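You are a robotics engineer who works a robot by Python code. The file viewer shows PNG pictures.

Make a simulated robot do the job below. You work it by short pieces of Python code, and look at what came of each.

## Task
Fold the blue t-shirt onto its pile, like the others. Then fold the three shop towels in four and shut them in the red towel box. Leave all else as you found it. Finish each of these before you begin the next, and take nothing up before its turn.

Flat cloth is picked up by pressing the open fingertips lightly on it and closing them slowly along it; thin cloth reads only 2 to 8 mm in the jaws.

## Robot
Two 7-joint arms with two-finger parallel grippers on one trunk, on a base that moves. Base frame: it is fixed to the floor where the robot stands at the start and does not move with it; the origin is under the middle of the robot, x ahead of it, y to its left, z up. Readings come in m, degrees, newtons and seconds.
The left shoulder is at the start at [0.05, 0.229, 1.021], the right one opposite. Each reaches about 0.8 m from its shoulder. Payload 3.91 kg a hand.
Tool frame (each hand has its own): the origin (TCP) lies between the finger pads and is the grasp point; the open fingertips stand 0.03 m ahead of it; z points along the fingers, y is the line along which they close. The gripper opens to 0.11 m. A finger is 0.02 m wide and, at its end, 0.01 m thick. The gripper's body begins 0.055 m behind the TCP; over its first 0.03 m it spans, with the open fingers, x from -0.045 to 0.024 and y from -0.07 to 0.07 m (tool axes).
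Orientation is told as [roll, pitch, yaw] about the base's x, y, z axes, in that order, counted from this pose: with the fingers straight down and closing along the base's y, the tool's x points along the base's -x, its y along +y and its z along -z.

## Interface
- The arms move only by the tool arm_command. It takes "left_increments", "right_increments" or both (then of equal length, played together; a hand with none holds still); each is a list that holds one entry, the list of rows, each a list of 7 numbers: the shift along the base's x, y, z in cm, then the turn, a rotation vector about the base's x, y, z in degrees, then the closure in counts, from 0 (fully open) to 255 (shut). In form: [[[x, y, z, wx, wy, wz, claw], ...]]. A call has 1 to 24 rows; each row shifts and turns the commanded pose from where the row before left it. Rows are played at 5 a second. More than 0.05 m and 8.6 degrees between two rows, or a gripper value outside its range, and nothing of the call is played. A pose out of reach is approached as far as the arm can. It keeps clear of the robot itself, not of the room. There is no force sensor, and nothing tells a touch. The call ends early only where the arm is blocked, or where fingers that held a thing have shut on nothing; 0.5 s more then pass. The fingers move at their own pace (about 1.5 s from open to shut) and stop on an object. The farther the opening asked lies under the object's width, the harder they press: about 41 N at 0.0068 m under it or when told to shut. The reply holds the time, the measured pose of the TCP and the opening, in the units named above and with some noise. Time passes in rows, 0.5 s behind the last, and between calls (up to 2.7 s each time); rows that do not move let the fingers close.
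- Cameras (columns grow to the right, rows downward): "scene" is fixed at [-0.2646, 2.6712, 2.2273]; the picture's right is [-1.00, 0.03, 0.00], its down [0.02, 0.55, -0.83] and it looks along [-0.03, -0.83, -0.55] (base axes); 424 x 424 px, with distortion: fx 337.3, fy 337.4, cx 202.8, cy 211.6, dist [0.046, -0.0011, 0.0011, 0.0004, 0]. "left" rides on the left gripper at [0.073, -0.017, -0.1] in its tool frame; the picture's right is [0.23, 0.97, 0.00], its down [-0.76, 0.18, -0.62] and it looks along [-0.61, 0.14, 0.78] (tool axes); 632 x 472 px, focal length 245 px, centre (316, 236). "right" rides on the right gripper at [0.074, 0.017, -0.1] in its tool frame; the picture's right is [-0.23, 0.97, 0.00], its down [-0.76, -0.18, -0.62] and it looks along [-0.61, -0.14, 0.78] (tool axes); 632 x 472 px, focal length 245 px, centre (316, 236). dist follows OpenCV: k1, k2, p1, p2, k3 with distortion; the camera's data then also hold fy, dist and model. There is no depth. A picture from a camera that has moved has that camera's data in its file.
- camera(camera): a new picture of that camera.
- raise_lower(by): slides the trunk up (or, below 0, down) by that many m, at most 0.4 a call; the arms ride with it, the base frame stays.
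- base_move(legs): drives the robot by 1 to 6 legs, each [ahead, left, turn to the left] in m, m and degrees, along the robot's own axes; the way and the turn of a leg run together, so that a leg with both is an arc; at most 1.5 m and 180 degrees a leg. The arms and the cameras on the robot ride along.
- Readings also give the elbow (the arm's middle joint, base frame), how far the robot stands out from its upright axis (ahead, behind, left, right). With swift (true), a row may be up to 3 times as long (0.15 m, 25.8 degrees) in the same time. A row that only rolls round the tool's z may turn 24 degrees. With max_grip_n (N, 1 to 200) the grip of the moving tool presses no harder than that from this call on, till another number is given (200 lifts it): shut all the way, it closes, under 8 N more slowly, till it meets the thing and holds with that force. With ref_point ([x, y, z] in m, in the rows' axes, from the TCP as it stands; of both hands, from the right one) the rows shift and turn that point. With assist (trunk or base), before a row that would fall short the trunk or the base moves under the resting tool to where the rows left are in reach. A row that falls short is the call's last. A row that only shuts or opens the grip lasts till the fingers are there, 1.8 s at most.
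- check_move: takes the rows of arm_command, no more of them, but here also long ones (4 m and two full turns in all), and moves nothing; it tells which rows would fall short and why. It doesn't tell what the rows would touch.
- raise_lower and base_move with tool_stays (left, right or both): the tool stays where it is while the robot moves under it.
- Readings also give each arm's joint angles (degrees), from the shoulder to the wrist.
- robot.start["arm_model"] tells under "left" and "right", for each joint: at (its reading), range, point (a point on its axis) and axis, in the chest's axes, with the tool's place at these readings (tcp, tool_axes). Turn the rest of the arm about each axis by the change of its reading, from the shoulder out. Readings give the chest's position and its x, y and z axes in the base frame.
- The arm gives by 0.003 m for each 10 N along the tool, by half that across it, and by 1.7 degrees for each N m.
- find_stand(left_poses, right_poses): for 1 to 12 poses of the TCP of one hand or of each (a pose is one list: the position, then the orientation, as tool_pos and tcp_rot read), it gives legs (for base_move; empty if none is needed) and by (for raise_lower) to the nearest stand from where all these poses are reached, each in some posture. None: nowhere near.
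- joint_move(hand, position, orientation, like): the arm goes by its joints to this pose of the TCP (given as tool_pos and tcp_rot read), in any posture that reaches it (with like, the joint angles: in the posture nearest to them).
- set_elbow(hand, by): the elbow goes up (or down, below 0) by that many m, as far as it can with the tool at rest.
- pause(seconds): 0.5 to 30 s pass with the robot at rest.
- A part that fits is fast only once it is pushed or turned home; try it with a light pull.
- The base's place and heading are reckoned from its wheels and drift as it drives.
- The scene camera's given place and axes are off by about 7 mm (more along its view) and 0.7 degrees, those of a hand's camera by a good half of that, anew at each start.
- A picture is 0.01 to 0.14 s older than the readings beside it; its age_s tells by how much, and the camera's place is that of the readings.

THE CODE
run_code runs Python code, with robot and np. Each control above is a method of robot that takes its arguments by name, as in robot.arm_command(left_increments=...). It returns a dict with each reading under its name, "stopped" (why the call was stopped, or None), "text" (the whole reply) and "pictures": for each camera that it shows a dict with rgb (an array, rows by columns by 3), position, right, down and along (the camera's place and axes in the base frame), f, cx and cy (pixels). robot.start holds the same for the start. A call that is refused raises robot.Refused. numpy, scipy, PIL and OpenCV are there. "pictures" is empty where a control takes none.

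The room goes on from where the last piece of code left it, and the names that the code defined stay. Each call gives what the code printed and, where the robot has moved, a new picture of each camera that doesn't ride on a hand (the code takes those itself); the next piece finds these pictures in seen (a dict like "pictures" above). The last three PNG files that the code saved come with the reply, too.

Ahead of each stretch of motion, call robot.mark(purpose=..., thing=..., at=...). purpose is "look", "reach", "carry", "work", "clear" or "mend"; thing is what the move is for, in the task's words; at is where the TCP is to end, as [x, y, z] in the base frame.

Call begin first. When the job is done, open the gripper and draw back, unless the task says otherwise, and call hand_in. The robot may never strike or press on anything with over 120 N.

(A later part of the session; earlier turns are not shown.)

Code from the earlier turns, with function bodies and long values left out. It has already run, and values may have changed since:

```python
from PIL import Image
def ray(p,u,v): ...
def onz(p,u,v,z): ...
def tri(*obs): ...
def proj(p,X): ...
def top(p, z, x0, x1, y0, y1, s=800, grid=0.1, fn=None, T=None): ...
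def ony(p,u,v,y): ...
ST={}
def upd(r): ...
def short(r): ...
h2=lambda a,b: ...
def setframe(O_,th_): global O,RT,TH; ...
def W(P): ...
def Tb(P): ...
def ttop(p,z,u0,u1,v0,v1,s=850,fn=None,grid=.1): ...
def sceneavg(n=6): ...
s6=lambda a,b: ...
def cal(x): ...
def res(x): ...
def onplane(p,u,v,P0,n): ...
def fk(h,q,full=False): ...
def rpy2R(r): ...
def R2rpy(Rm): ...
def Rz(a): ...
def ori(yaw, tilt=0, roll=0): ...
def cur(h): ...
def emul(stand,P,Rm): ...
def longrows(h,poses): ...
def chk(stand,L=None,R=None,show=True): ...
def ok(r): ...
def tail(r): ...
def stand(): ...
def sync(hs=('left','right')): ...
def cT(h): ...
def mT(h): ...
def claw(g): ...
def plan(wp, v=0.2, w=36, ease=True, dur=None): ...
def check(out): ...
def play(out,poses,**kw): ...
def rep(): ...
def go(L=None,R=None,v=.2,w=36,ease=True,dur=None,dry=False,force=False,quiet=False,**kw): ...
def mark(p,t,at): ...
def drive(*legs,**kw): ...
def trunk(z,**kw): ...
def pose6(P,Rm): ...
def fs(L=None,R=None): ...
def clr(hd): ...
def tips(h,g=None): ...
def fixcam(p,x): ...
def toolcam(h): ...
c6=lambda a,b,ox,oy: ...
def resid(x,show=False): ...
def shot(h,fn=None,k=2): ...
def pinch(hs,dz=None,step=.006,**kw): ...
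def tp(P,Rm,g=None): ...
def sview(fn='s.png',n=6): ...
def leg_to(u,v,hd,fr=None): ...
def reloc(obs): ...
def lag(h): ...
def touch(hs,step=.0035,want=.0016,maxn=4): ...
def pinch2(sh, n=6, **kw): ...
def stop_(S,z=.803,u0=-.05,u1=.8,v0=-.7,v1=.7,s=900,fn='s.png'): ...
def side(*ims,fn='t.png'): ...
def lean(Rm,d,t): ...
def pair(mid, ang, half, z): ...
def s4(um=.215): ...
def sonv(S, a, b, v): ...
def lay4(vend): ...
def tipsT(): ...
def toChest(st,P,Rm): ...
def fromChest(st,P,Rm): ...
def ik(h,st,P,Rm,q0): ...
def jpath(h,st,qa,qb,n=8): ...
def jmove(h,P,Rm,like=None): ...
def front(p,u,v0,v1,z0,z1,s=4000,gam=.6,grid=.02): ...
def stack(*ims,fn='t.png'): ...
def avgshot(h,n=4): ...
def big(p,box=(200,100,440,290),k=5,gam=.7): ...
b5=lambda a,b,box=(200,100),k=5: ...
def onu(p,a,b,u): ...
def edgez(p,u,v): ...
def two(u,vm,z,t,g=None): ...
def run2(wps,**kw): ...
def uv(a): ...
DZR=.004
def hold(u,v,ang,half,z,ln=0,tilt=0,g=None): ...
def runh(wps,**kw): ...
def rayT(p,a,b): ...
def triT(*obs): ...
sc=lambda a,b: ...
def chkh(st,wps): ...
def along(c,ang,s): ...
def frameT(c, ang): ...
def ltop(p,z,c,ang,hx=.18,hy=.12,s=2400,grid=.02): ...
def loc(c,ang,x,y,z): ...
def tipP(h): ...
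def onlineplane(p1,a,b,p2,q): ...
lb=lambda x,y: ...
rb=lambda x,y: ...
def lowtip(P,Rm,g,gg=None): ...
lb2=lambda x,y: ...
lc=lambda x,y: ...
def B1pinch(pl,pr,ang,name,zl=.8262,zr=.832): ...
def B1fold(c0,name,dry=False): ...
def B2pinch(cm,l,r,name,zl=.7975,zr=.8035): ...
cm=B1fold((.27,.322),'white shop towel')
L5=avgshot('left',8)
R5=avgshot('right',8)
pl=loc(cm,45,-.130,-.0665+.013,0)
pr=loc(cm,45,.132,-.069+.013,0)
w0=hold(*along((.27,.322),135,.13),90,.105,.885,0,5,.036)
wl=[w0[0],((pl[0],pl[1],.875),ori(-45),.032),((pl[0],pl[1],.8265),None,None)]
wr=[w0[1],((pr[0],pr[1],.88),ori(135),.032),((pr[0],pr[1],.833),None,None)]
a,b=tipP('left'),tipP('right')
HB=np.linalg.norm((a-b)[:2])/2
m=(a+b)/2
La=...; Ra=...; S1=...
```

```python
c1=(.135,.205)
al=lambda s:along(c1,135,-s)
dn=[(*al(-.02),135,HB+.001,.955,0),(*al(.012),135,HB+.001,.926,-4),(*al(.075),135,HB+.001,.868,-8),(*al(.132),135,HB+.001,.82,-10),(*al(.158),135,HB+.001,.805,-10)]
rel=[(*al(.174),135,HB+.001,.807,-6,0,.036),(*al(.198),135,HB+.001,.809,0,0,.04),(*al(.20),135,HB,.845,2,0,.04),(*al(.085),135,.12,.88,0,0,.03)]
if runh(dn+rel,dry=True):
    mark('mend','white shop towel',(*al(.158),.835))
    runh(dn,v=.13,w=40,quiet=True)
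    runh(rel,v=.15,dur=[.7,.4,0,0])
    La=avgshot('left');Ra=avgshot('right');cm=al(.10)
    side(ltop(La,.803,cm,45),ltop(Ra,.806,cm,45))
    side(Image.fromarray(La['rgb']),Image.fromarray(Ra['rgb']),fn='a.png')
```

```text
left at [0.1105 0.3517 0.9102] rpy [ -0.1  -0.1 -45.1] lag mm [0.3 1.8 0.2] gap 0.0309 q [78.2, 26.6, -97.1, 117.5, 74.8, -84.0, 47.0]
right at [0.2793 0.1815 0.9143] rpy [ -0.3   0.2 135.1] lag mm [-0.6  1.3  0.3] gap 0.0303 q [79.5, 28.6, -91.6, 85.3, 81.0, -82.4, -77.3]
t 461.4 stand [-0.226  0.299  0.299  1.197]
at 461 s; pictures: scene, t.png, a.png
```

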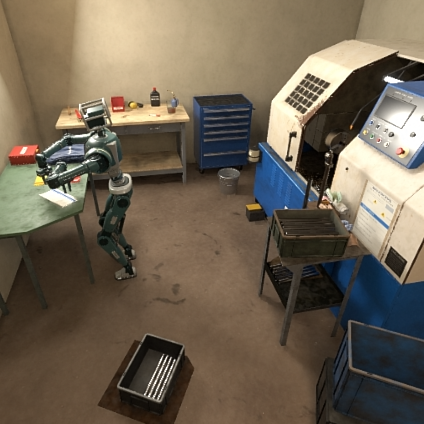

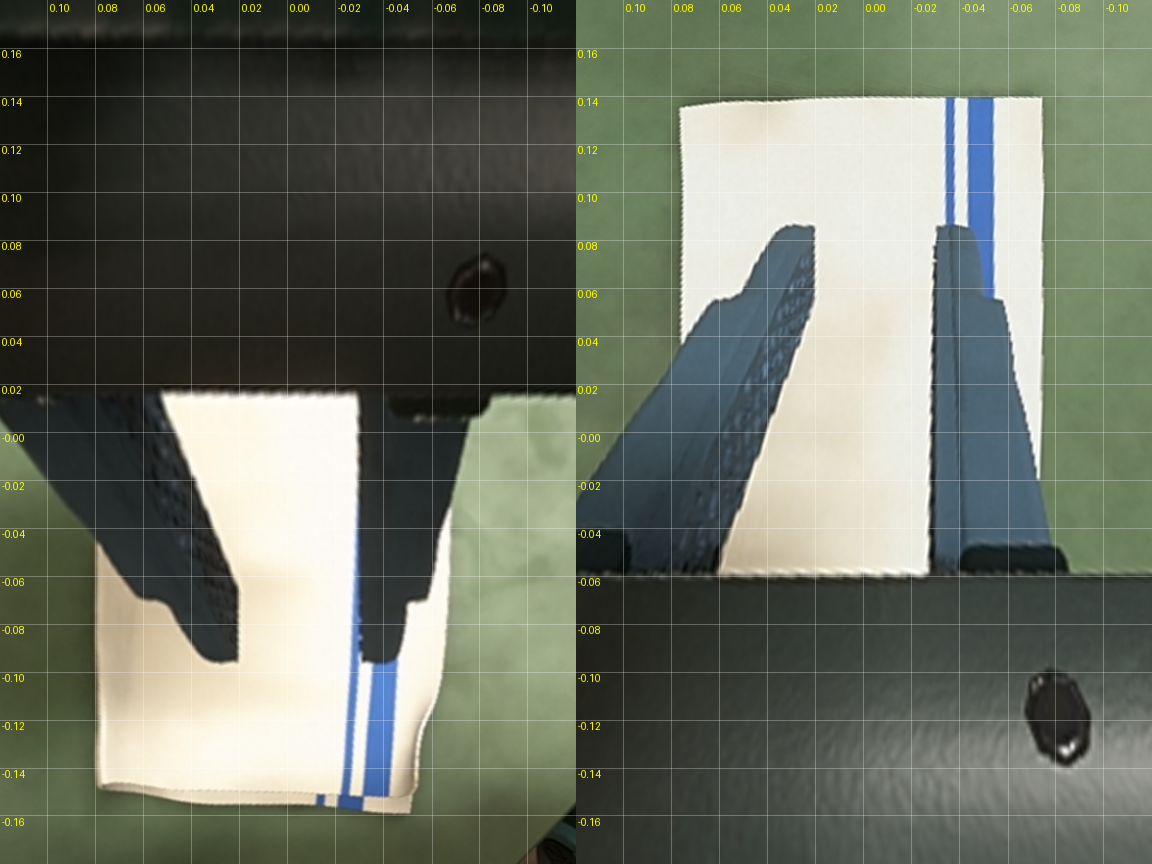

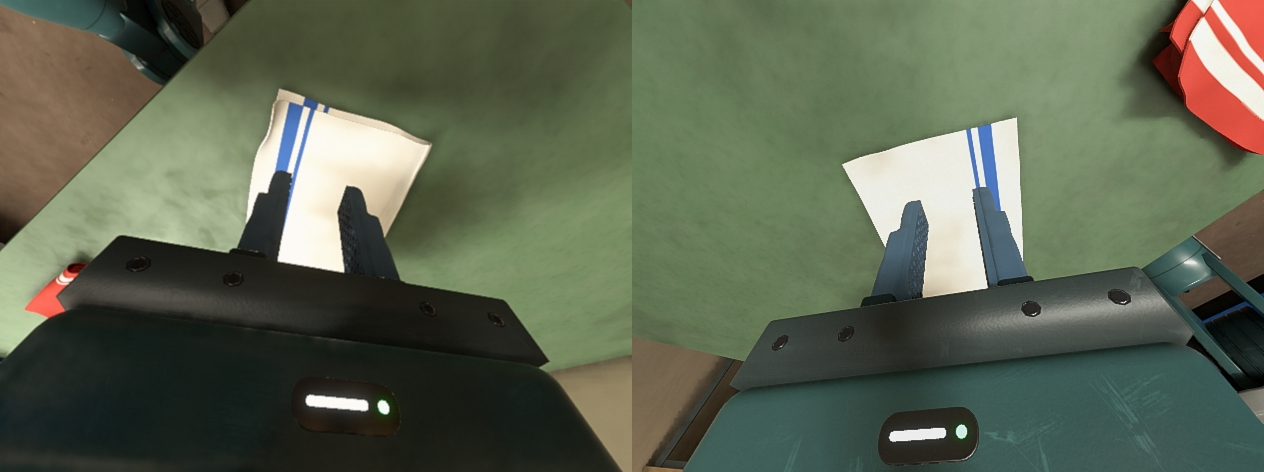

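```python
mark('reach','white shop towel',(cm[0]+.045,cm[1]+.045,.9))
runh([(cm[0],cm[1],90,.095,.88,0,5,.04),(*cm,45,.062,.875,0,11,.044)],v=.15,w=42)
La=avgshot('left');Ra=avgshot('right')
side(ltop(La,.803,cm,45),ltop(Ra,.806,cm,45))
```

```text
left at [0.2542 0.3246 0.9042] rpy [  -0.1  -11.5 -135.3] lag mm [ 0.6  1.  -0.2] gap 0.0439 q [78.7, 16.8, -92.9, 76.8, 92.1, -78.8, -76.6]
right at [0.1572 0.2291 0.9085] rpy [  0.1 -11.   45.1] lag mm [-0.7  1.3  0.1] gap 0.0432 q [70.0, 35.3, -88.2, 117.7, 64.4, -80.2, 38.1]
t 464.3 stand [-0.226  0.299  0.297  1.197]
at 464 s; pictures: scene, t.png
```

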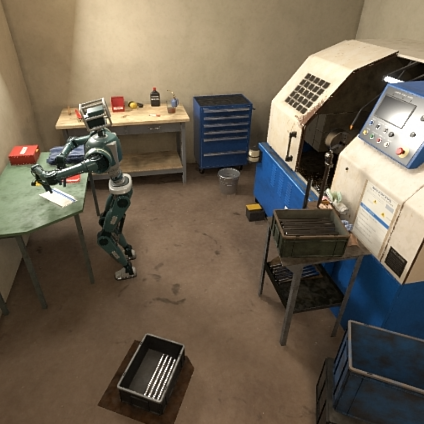

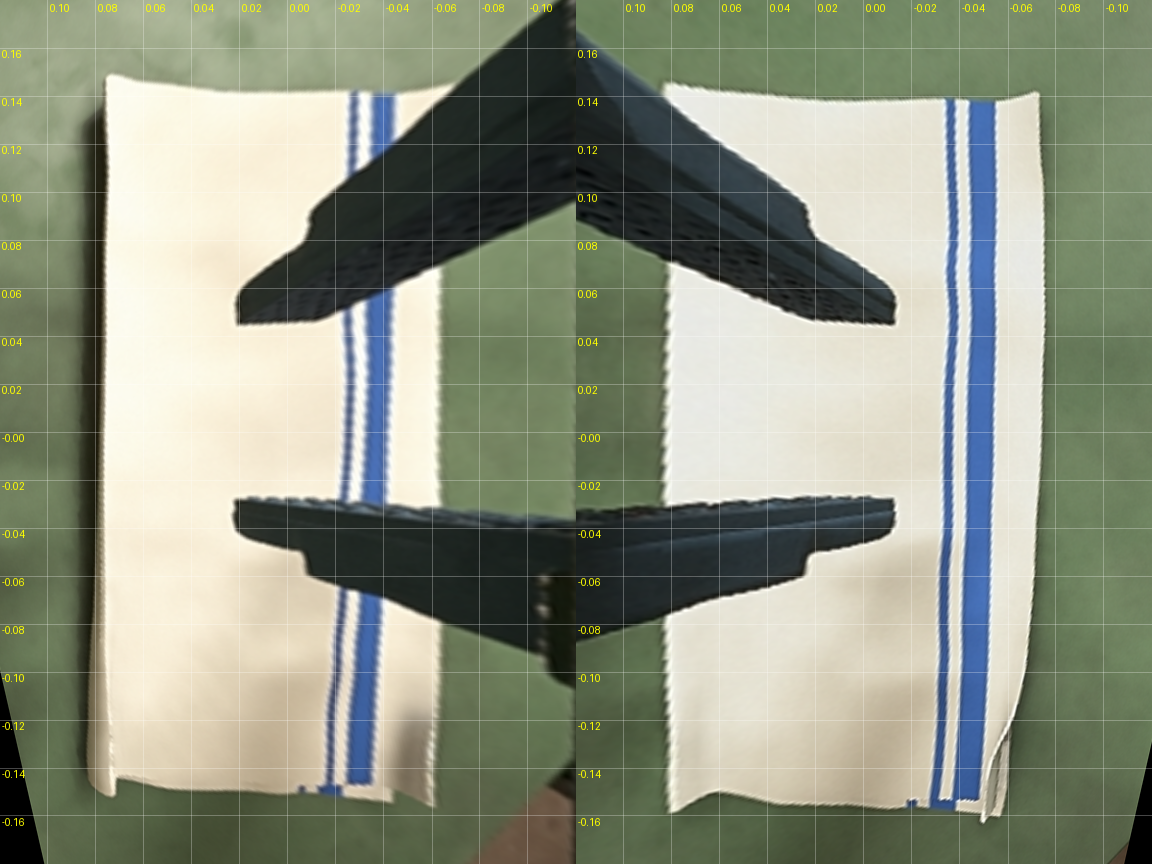

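```python
B2pinch(cm,(-.0025,.066),(-.0085,-.055),'white shop towel')
if min(ST['left_finger_gap'],ST['right_finger_gap'])>.003:
    a,b=tipP('left'),tipP('right');H2=np.linalg.norm((a-b)[:2])/2;m2=(a+b)/2;print(H2)
    mark('work','white shop towel',(a[0],a[1],.98))
    runh([(m2[0],m2[1],44,H2,.85,0,11),(m2[0],m2[1]-.003,46,H2,.955,0,11)],v=.13)
    La=shot('left');Ra=shot('right');side(big(La,(160,20,480,290),k=2),big(Ra,(160,20,480,290),k=2))
```

```text
{'left': (np.float64(0.8286), np.float64(3.2)), 'right': (np.float64(0.836), np.float64(3.1))}
left at [0.2558 0.3283 0.8288] rpy [   0.4  -11.  -135.4] lag mm [1.1 0.1 3.4] gap 0.0037 q [72.4, 14.6, -96.7, 70.0, 88.5, -71.5, -80.7]
right at [0.1565 0.2415 0.8361] rpy [ -0.1 -11.2  45.4] lag mm [-0.3  2.7  3.2] gap 0.0088 q [63.8, 31.7, -94.0, 110.5, 55.7, -72.8, 38.0]
t 474.1 stand [-0.227  0.299  0.297  1.196]
0.060574334499026904
left at [0.2525 0.3294 0.9847] rpy [   0.1  -11.  -133.9] lag mm [0.7 1.3 0.3] gap 0.002 q [86.0, 19.2, -89.0, 81.9, 96.8, -85.7, -72.0]
right at [0.159  0.2344 0.9887] rpy [  0.2 -10.9  45.8] lag mm [-0.7  1.6  0.3] gap 0.0088 q [78.3, 34.3, -81.8, 120.0, 75.7, -87.5, 38.8]
t 476.1 stand [-0.226  0.298  0.297  1.197]
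at 477 s; pictures: scene, a.png, t.png
```

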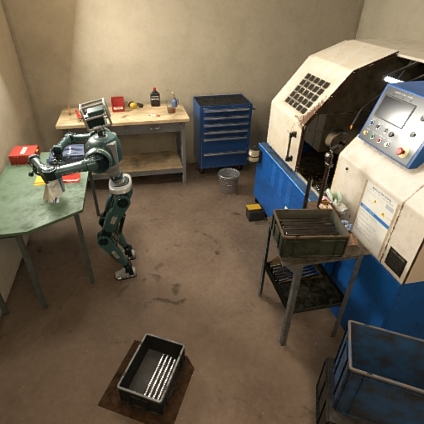

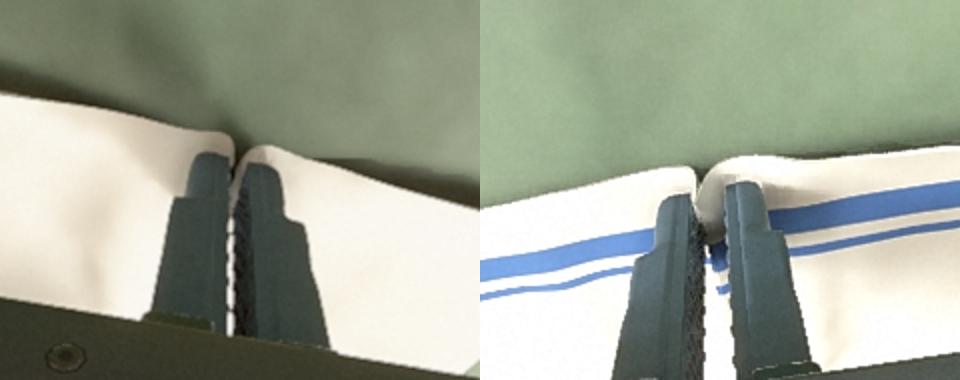

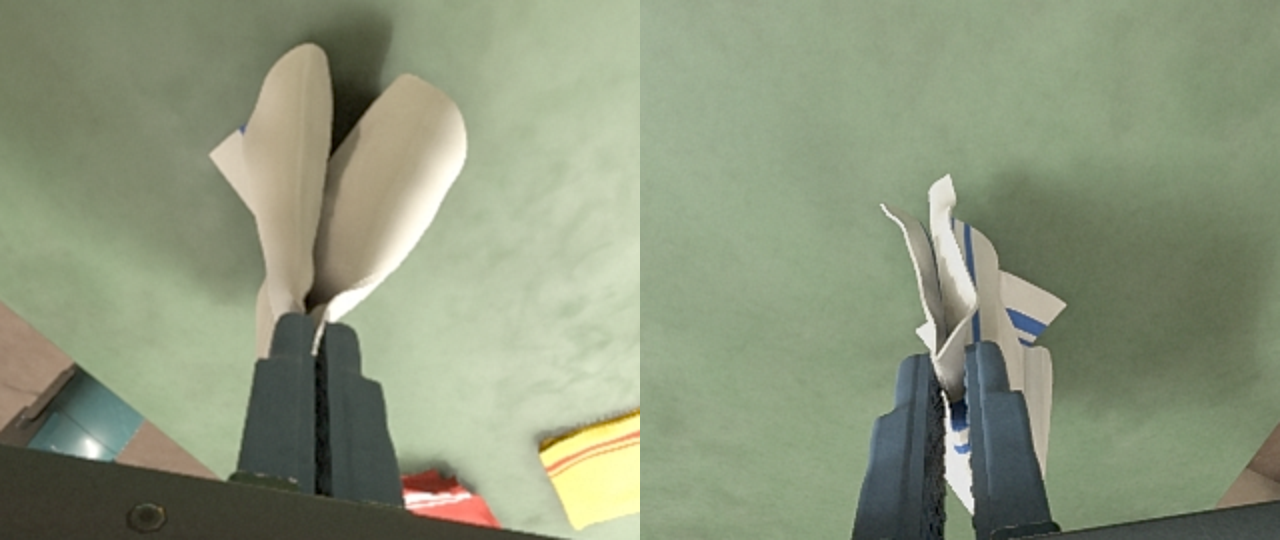

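```python
La=avgshot('left');Ra=avgshot('right')
side(big(La,(200,20,440,290),k=3,gam=1),big(Ra,(200,60,440,300),k=3,gam=1))
S1=sceneavg(10);Image.fromarray(S1['rgb']).crop((25,160,90,215)).resize((1170,990),Image.BICUBIC).save('s.png')
```

```text
at 478 s; pictures: t.png, s.png
```

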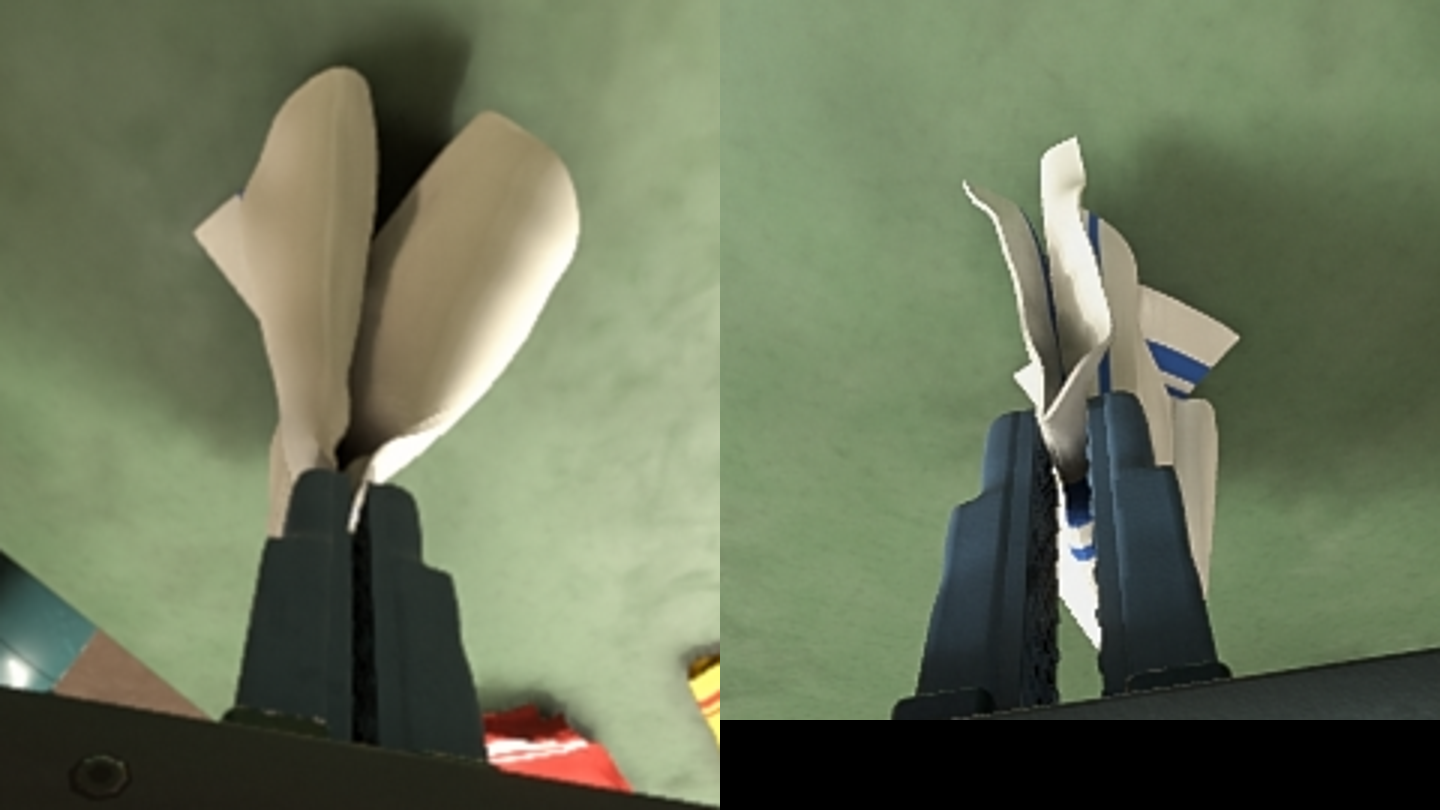

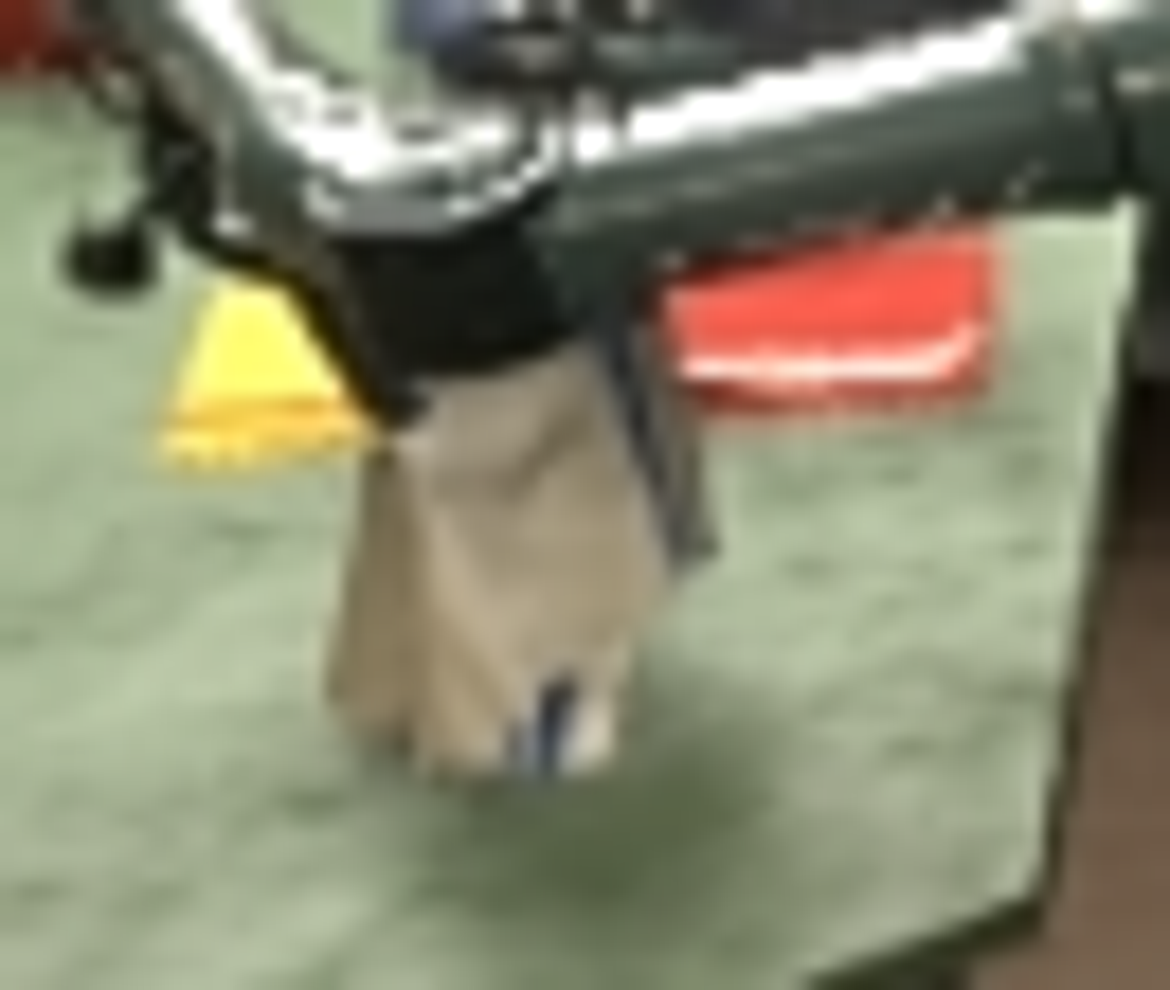

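```python
wps=[(.155,.385,46,H2,.975,0,11),(.168,.36,45,H2,.927,-3,11),(.203,.305,45,H2,.872,-7,11),(.236,.255,45,H2,.826,-10,11),(.252,.232,45,H2,.812,-10,11)]
rel=[(.262,.222,45,H2,.814,-6,11,.04),(.262,.222,45,H2+.005,.86,0,11,.04),(.19,.29,55,.085,.92,0,6,.036)]
if runh(wps+rel,dry=True):
    mark('mend','white shop towel',(.295,.275,.84))
    runh(wps,v=.14,w=40,quiet=True)
    runh(rel,v=.15,dur=[.7,0,0])
    La=avgshot('left');Ra=avgshot('right')
    side(ttop(La,.803,.02,.40,.12,.5,s=1600,grid=.05),ttop(Ra,.806,.02,.40,.12,.5,s=1600,grid=.05))
    side(Image.fromarray(La['rgb']),Image.fromarray(Ra['rgb']),fn='a.png')
```

```text
left at [0.2414 0.3635 0.9499] rpy [   0.3   -6.3 -124.9] lag mm [0.9 1.3 0.1] gap 0.0371 q [86.1, 25.3, -95.3, 90.6, 91.7, -79.6, -60.3]
right at [0.1387 0.2195 0.954 ] rpy [ 0.1 -6.1 55. ] lag mm [-0.7  1.7  0.2] gap 0.0367 q [77.0, 35.9, -87.0, 121.1, 75.6, -86.1, 30.1]
t 484.0 stand [-0.226  0.298  0.292  1.198]
at 484 s; pictures: scene, t.png, a.png
```

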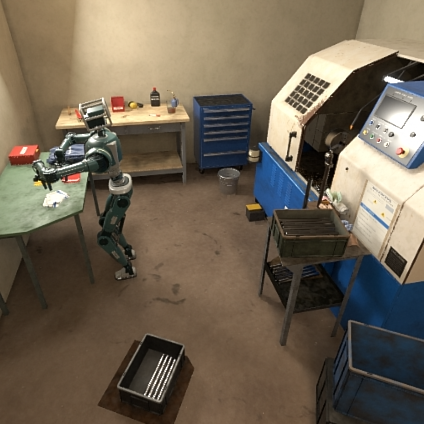

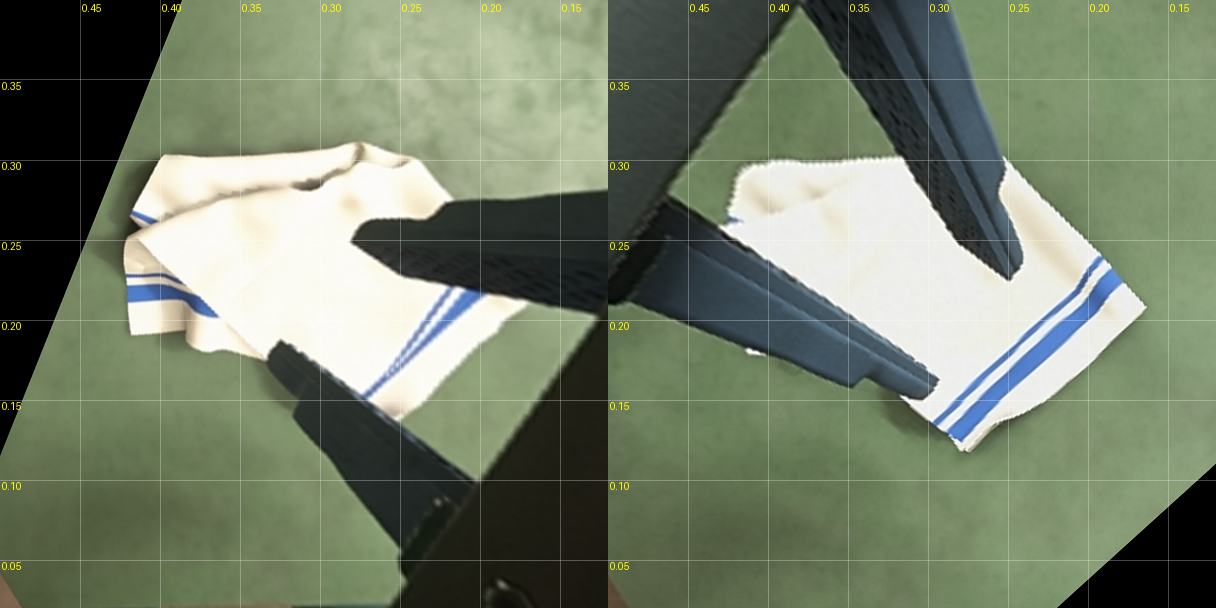

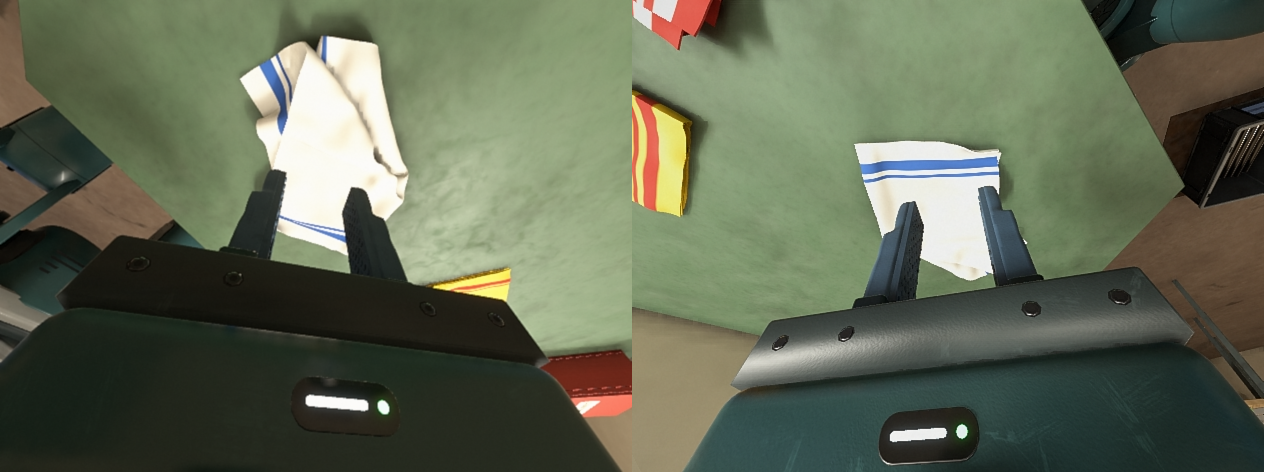

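```python
side(big(La,(230,25,340,150),k=6,gam=1.4),big(Ra,(300,125,400,215),k=8,gam=1.6))
S1=sceneavg(10);Image.fromarray(S1['rgb']).crop((35,180,85,215)).resize((1200,840),Image.BICUBIC).save('s.png')
```

```text
at 484 s; pictures: t.png, s.png
```

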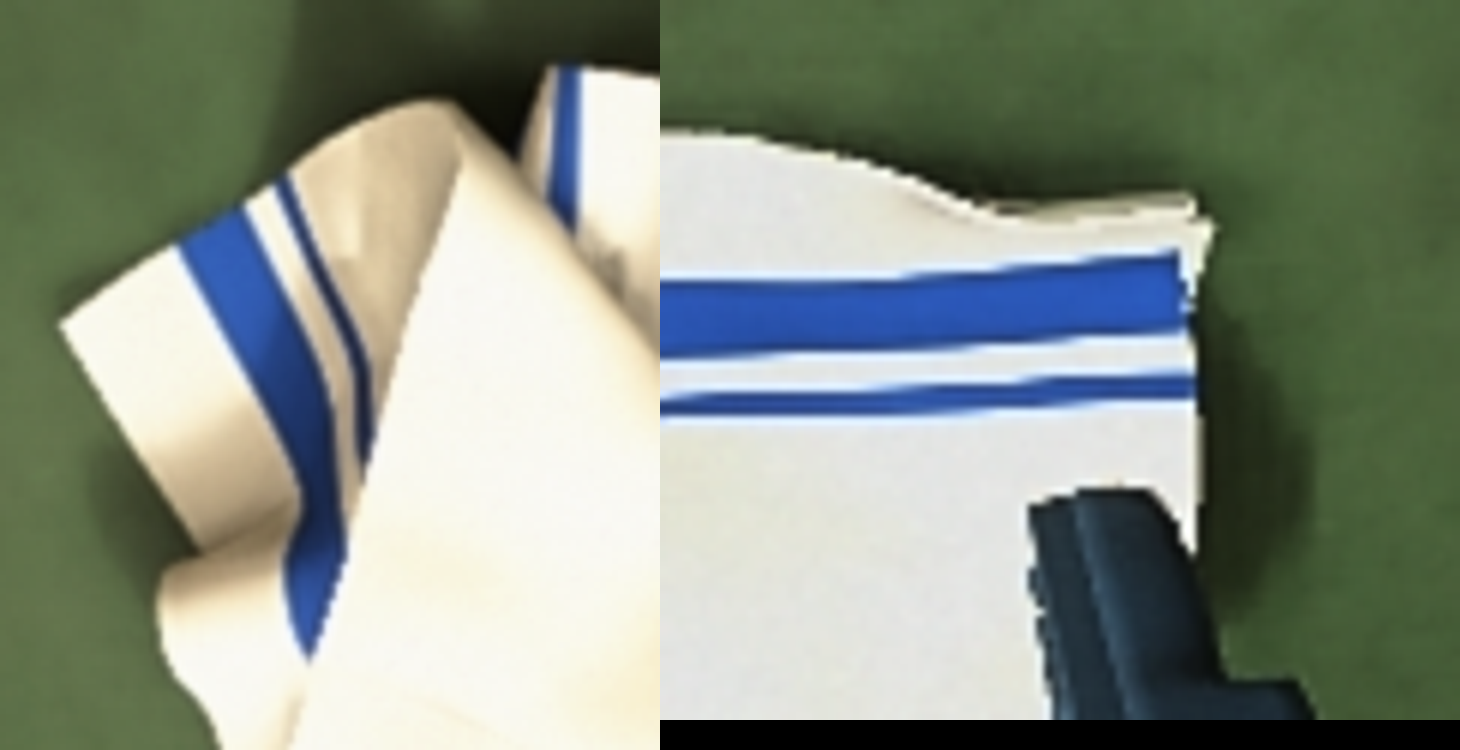

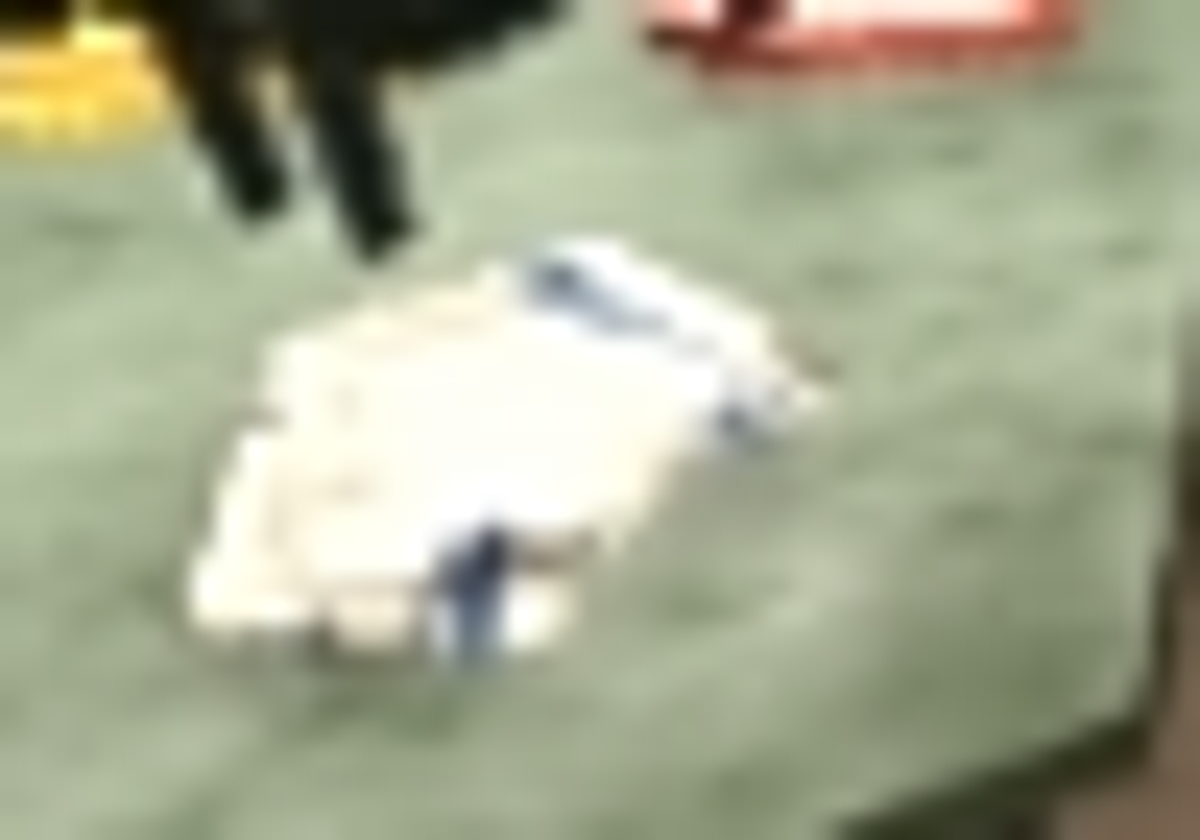

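```python
wl=[((.20,.42,.96),ori(-95),.038),((.16,.47,.96),ori(-60),.038)]
wr=[((.135,.24,.93),ori(0),.032),((.13,.266,.885),ori(-48),.03)]
if go(L=wl,R=wr,dry=True):
    mark('mend','white shop towel',(.13,.266,.885))
    go(L=wl,R=wr,v=.15,w=45)
    Lb=avgshot('left');Rb=avgshot('right')
    side(big(Lb,(200,100,440,290),k=3,gam=1.4),big(Rb,(220,100,420,290),k=4,gam=1.5))
```

```text
left at [0.1606 0.4703 0.9601] rpy [  0.1  -0.2 -59.9] lag mm [0.6 0.3 0.1] gap 0.0371 q [89.0, 47.9, -97.9, 118.8, 85.1, -82.5, 11.0]
right at [0.1294 0.268  0.8845] rpy [  0.   -0.1 -48. ] lag mm [-0.6  2.  -0.5] gap 0.0306 q [63.5, 22.6, -85.0, 109.9, 65.1, -93.1, 133.8]
t 487.3 stand [-0.226  0.299  0.292  1.197]
at 487 s; pictures: scene, t.png
```

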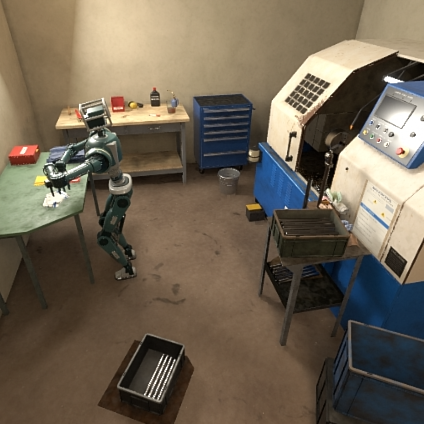

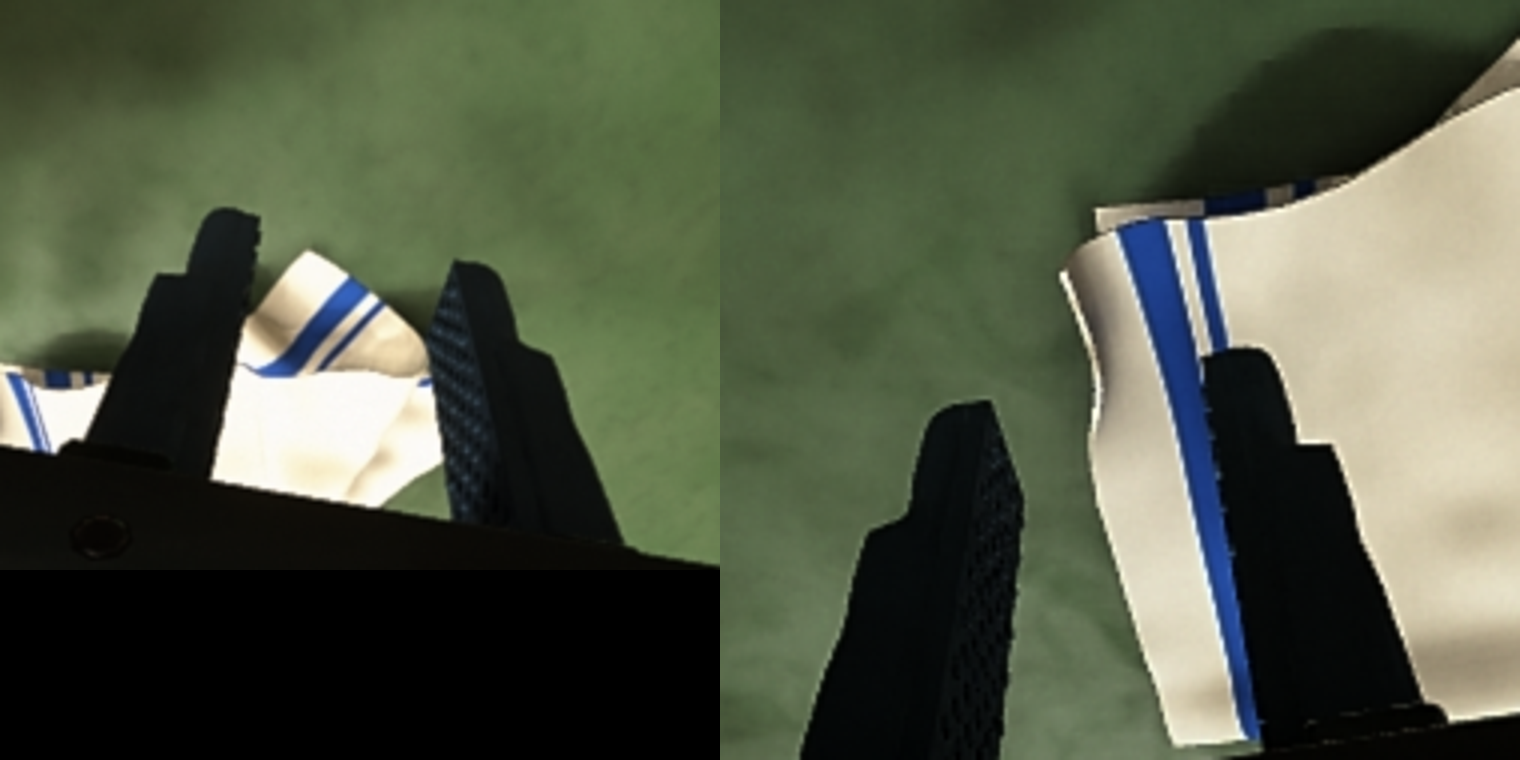

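```python
rb=lambda x,y:(220+(x-720)/4-.375,100+y/4-.375);ra=lambda x,y:(300+(x-660)/8-.44,125+y/8-.44)
for nm,a,b in [('UA1a',(1060,272),(1213,222)),('UA1b',(1060,272),(1188,192)),('UA2a',(1096,207),(1213,222)),('UA2b',(1096,207),(1188,192)),('wide0',(1116,230),(1178,252)),('wide1',(1168,219),(1184,328)),('narrow',(1198,221),(1196,386))]:
    print(nm,triT((Rb,*rb(*a)),(Ra,*ra(*b))))
print(Tb(onz(Rb,*rb(1096,207),.805)),Tb(onz(Rb,*rb(1205,198),.805)))
```

```text
UA1a (array([0.1169, 0.273 , 0.8191]), [0.001, 0.001])
UA1b (array([0.1177, 0.2707, 0.8132]), [0.0012, 0.0012])
UA2a (array([0.1197, 0.2811, 0.8035]), [0.0009, 0.0009])
UA2b (array([0.1206, 0.2789, 0.7966]), [0.0011, 0.0011])
wide0 (array([0.1247, 0.2798, 0.8055]), [0.0008, 0.0008])
wide1 (array([0.1309, 0.2871, 0.8087]), [0.0012, 0.0012])
narrow (array([0.1339, 0.2912, 0.8152]), [0.0013, 0.0013])
[0.1203 0.2815 0.805 ] [0.1368 0.2925 0.805 ]
at 487 s; pictures: none, as the robot has not moved
```

```python
go(R=[((.1275,.267,.838),None,None)],v=.08,quiet=True)
pinch2({'right':.012*uv(42)},n=5)
p=cT('right')[0]
go(R=[(p+[.008,-.012,.04],None,None)],v=.1)
Rb=avgshot('right');Lb=avgshot('left')
side(big(Lb,(140,130,380,290),k=3,gam=1.2),big(Rb,(220,100,420,290),k=4,gam=1.2))
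```

```text
left at [0.161  0.4704 0.9601] rpy [  0.   -0.2 -60. ] lag mm [1.  0.4 0.1] gap 0.0371 q [89.0, 47.9, -97.9, 118.7, 85.1, -82.5, 10.8]
right at [0.1364 0.277  0.8374] rpy [ -0.1   0.  -47.9] lag mm [ 0.   2.  -0.6] gap 0.0017 q [59.5, 20.4, -87.6, 103.1, 60.3, -88.4, 130.8]
t 489.9 stand [-0.226  0.299  0.292  1.197]
left at [0.161  0.4705 0.96  ] rpy [  0.   -0.2 -60. ] lag mm [1.  0.5 0. ] gap 0.0371 q [88.8, 47.8, -98.0, 118.6, 85.0, -82.4, 10.9]
right at [0.1442 0.2653 0.8775] rpy [ -0.1   0.  -47.9] lag mm [-0.3  2.3 -0.5] gap 0.0017 q [63.2, 22.7, -84.9, 106.6, 64.9, -91.8, 130.6]
t 491.2 stand [-0.226  0.299  0.297  1.198]
at 491 s; pictures: scene, t.png
```

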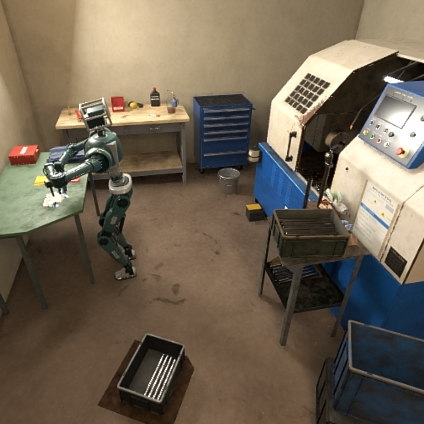

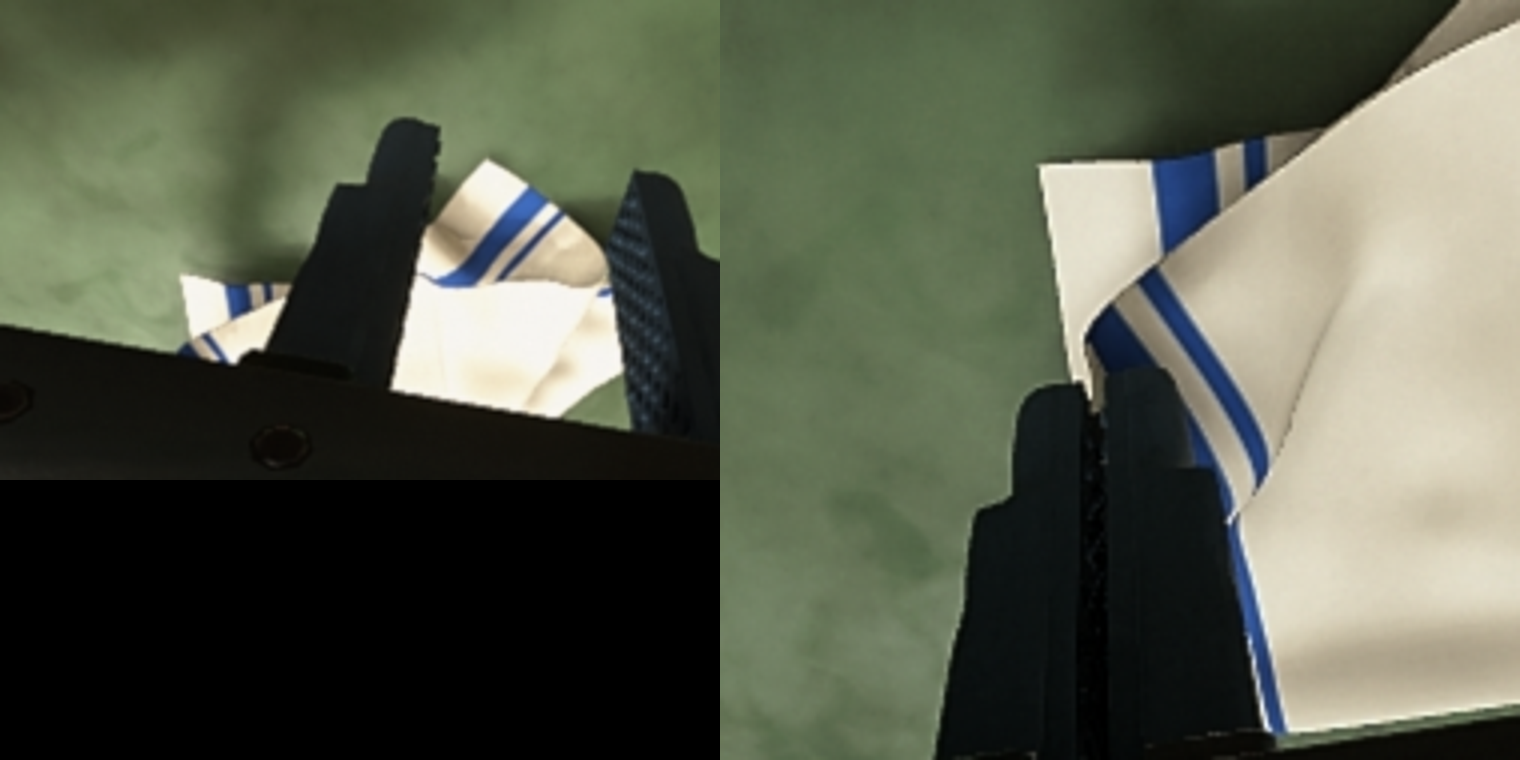

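```python
A=np.array([.191,.418,.8]);pa=A+.012*uv(2)+.0125*uv(-88)
wl=[((.19,.44,.93),ori(-25),.034),((pa[0],pa[1]+.003,.885),ori(0),.031)]
wr=[((.15,.257,.882),ori(-38),None),((.158,.25,.885),ori(-25),None)]
print(go(L=wl+[((pa[0],pa[1],.827),None,None)],R=wr+[(None,None,None)],dry=True))
if go(L=wl+[((pa[0],pa[1],.827),None,None)],R=wr+[(None,None,None)],dry=True):
    mark('mend','white shop towel',(pa[0],pa[1],.83))
    go(L=wl,R=wr,v=.15,w=45)
    Lb=avgshot('left');Rb=avgshot('right')
    side(big(Lb,(200,80,440,290),k=3,gam=1.2),ttop(Lb,.80,.15,.29,.34,.46,s=4500,grid=.02))
```

```text
True
left at [0.2043 0.4097 0.8846] rpy [0.3 0.1 0.1] lag mm [ 0.9  0.7 -0.4] gap 0.0309 q [79.0, 32.2, -98.8, 101.1, 77.8, -77.9, 70.8]
right at [0.1575 0.2519 0.8845] rpy [ -0.    0.1 -24.8] lag mm [-0.5  1.9 -0.5] gap 0.0017 q [66.3, 24.9, -86.1, 106.1, 67.7, -89.8, 105.6]
t 493.6 stand [-0.226  0.299  0.297  1.198]
at 494 s; pictures: scene, t.png
```

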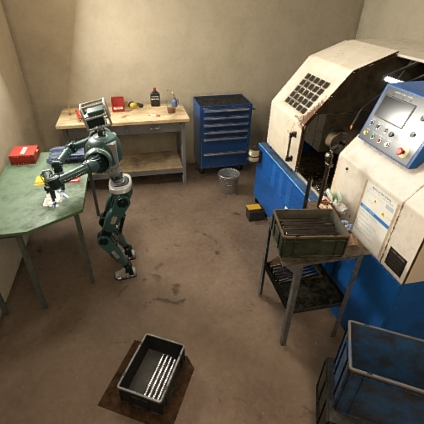

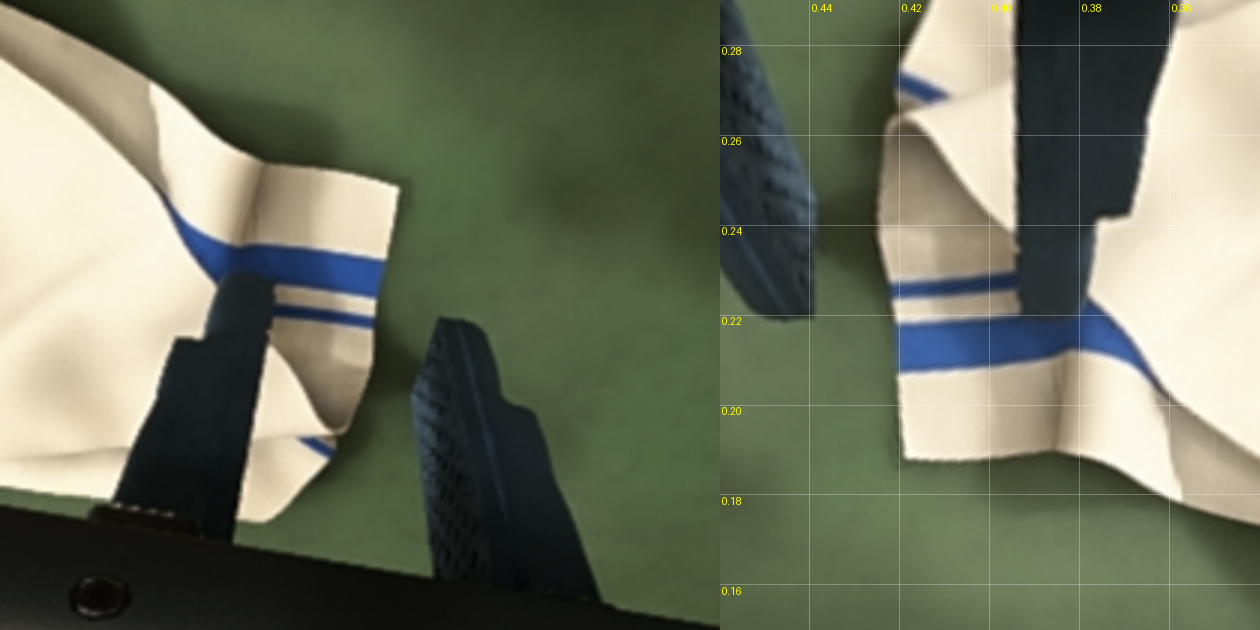

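```python
go(L=[((.1995,.4065,.85),None,None),((.1995,.4065,.826),None,None)],v=[.1,.05],quiet=True)
touch(['left'],step=.0025)
pinch2({'left':.009*uv(-90)},n=5)
La=shot('left');side(big(La,k=3),fn='b.png')
RR0=lambda ln:lean(ori(0),0,ln)
def holdW(u,v,half,z,ln,g=None):
    a,b=pair((u,v),90,half,z);return tp(a,lean(ori(-90),0,ln),g),tp(b+[0,0,DZR],RR0(ln),g)
if ST['left_finger_gap']>.0015:
    vm=.275
    w=[holdW(.31,.29,.125,1.12,8),holdW(.385,vm,.129,1.14,12)]
    wl=[tp((.205,.41,.86),ori(-15)),tp((.245,.42,1.0),ori(-55))]+[x[0] for x in w]
    wr=[tp((.17,.24,.895),ori(-20)),tp((.22,.195,1.01),ori(-8))]+[x[1] for x in w]
    if go(L=wl,R=wr,dry=True):
        mark('mend','white shop towel',tuple(wl[-1][0]))
        go(L=wl,R=wr,v=.2,w=42)
        La=shot('left');Ra=shot('right');side(Image.fromarray(La['rgb']),Image.fromarray(Ra['rgb']),fn='a.png');S1=sview()
```

```text
{'left': (np.float64(0.8282), np.float64(2.2))}
left at [0.2012 0.3983 0.828 ] rpy [ 0.  -0.1 -0.1] lag mm [1.7 0.8 2. ] gap 0.0024 q [74.0, 28.6, -102.2, 96.0, 73.2, -72.2, 71.1]
right at [0.1573 0.2518 0.8846] rpy [  0.    0.1 -24.9] lag mm [-0.7  1.8 -0.4] gap 0.0017 q [67.4, 25.0, -87.2, 106.2, 68.6, -89.1, 106.1]
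t 496.7 stand [-0.226  0.298  0.297  1.197]
left at [0.3796 0.4045 1.1698] rpy [ 12.   -0.1 -90.1] lag mm [0.8 0.5 0.5] gap 0.0024 q [105.5, 15.0, -86.6, 57.2, 90.6, -95.3, -48.1]
right at [0.3782 0.1476 1.1729] rpy [ -0.  -12.1  -0. ] lag mm [-0.5  1.6 -0.4] gap 0.0017 q [102.4, 22.0, -80.0, 61.9, 85.4, -99.1, 39.7]
t 500.6 stand [-0.226  0.298  0.297  1.197]
at 503 s; pictures: scene, b.png, a.png, s.png
```

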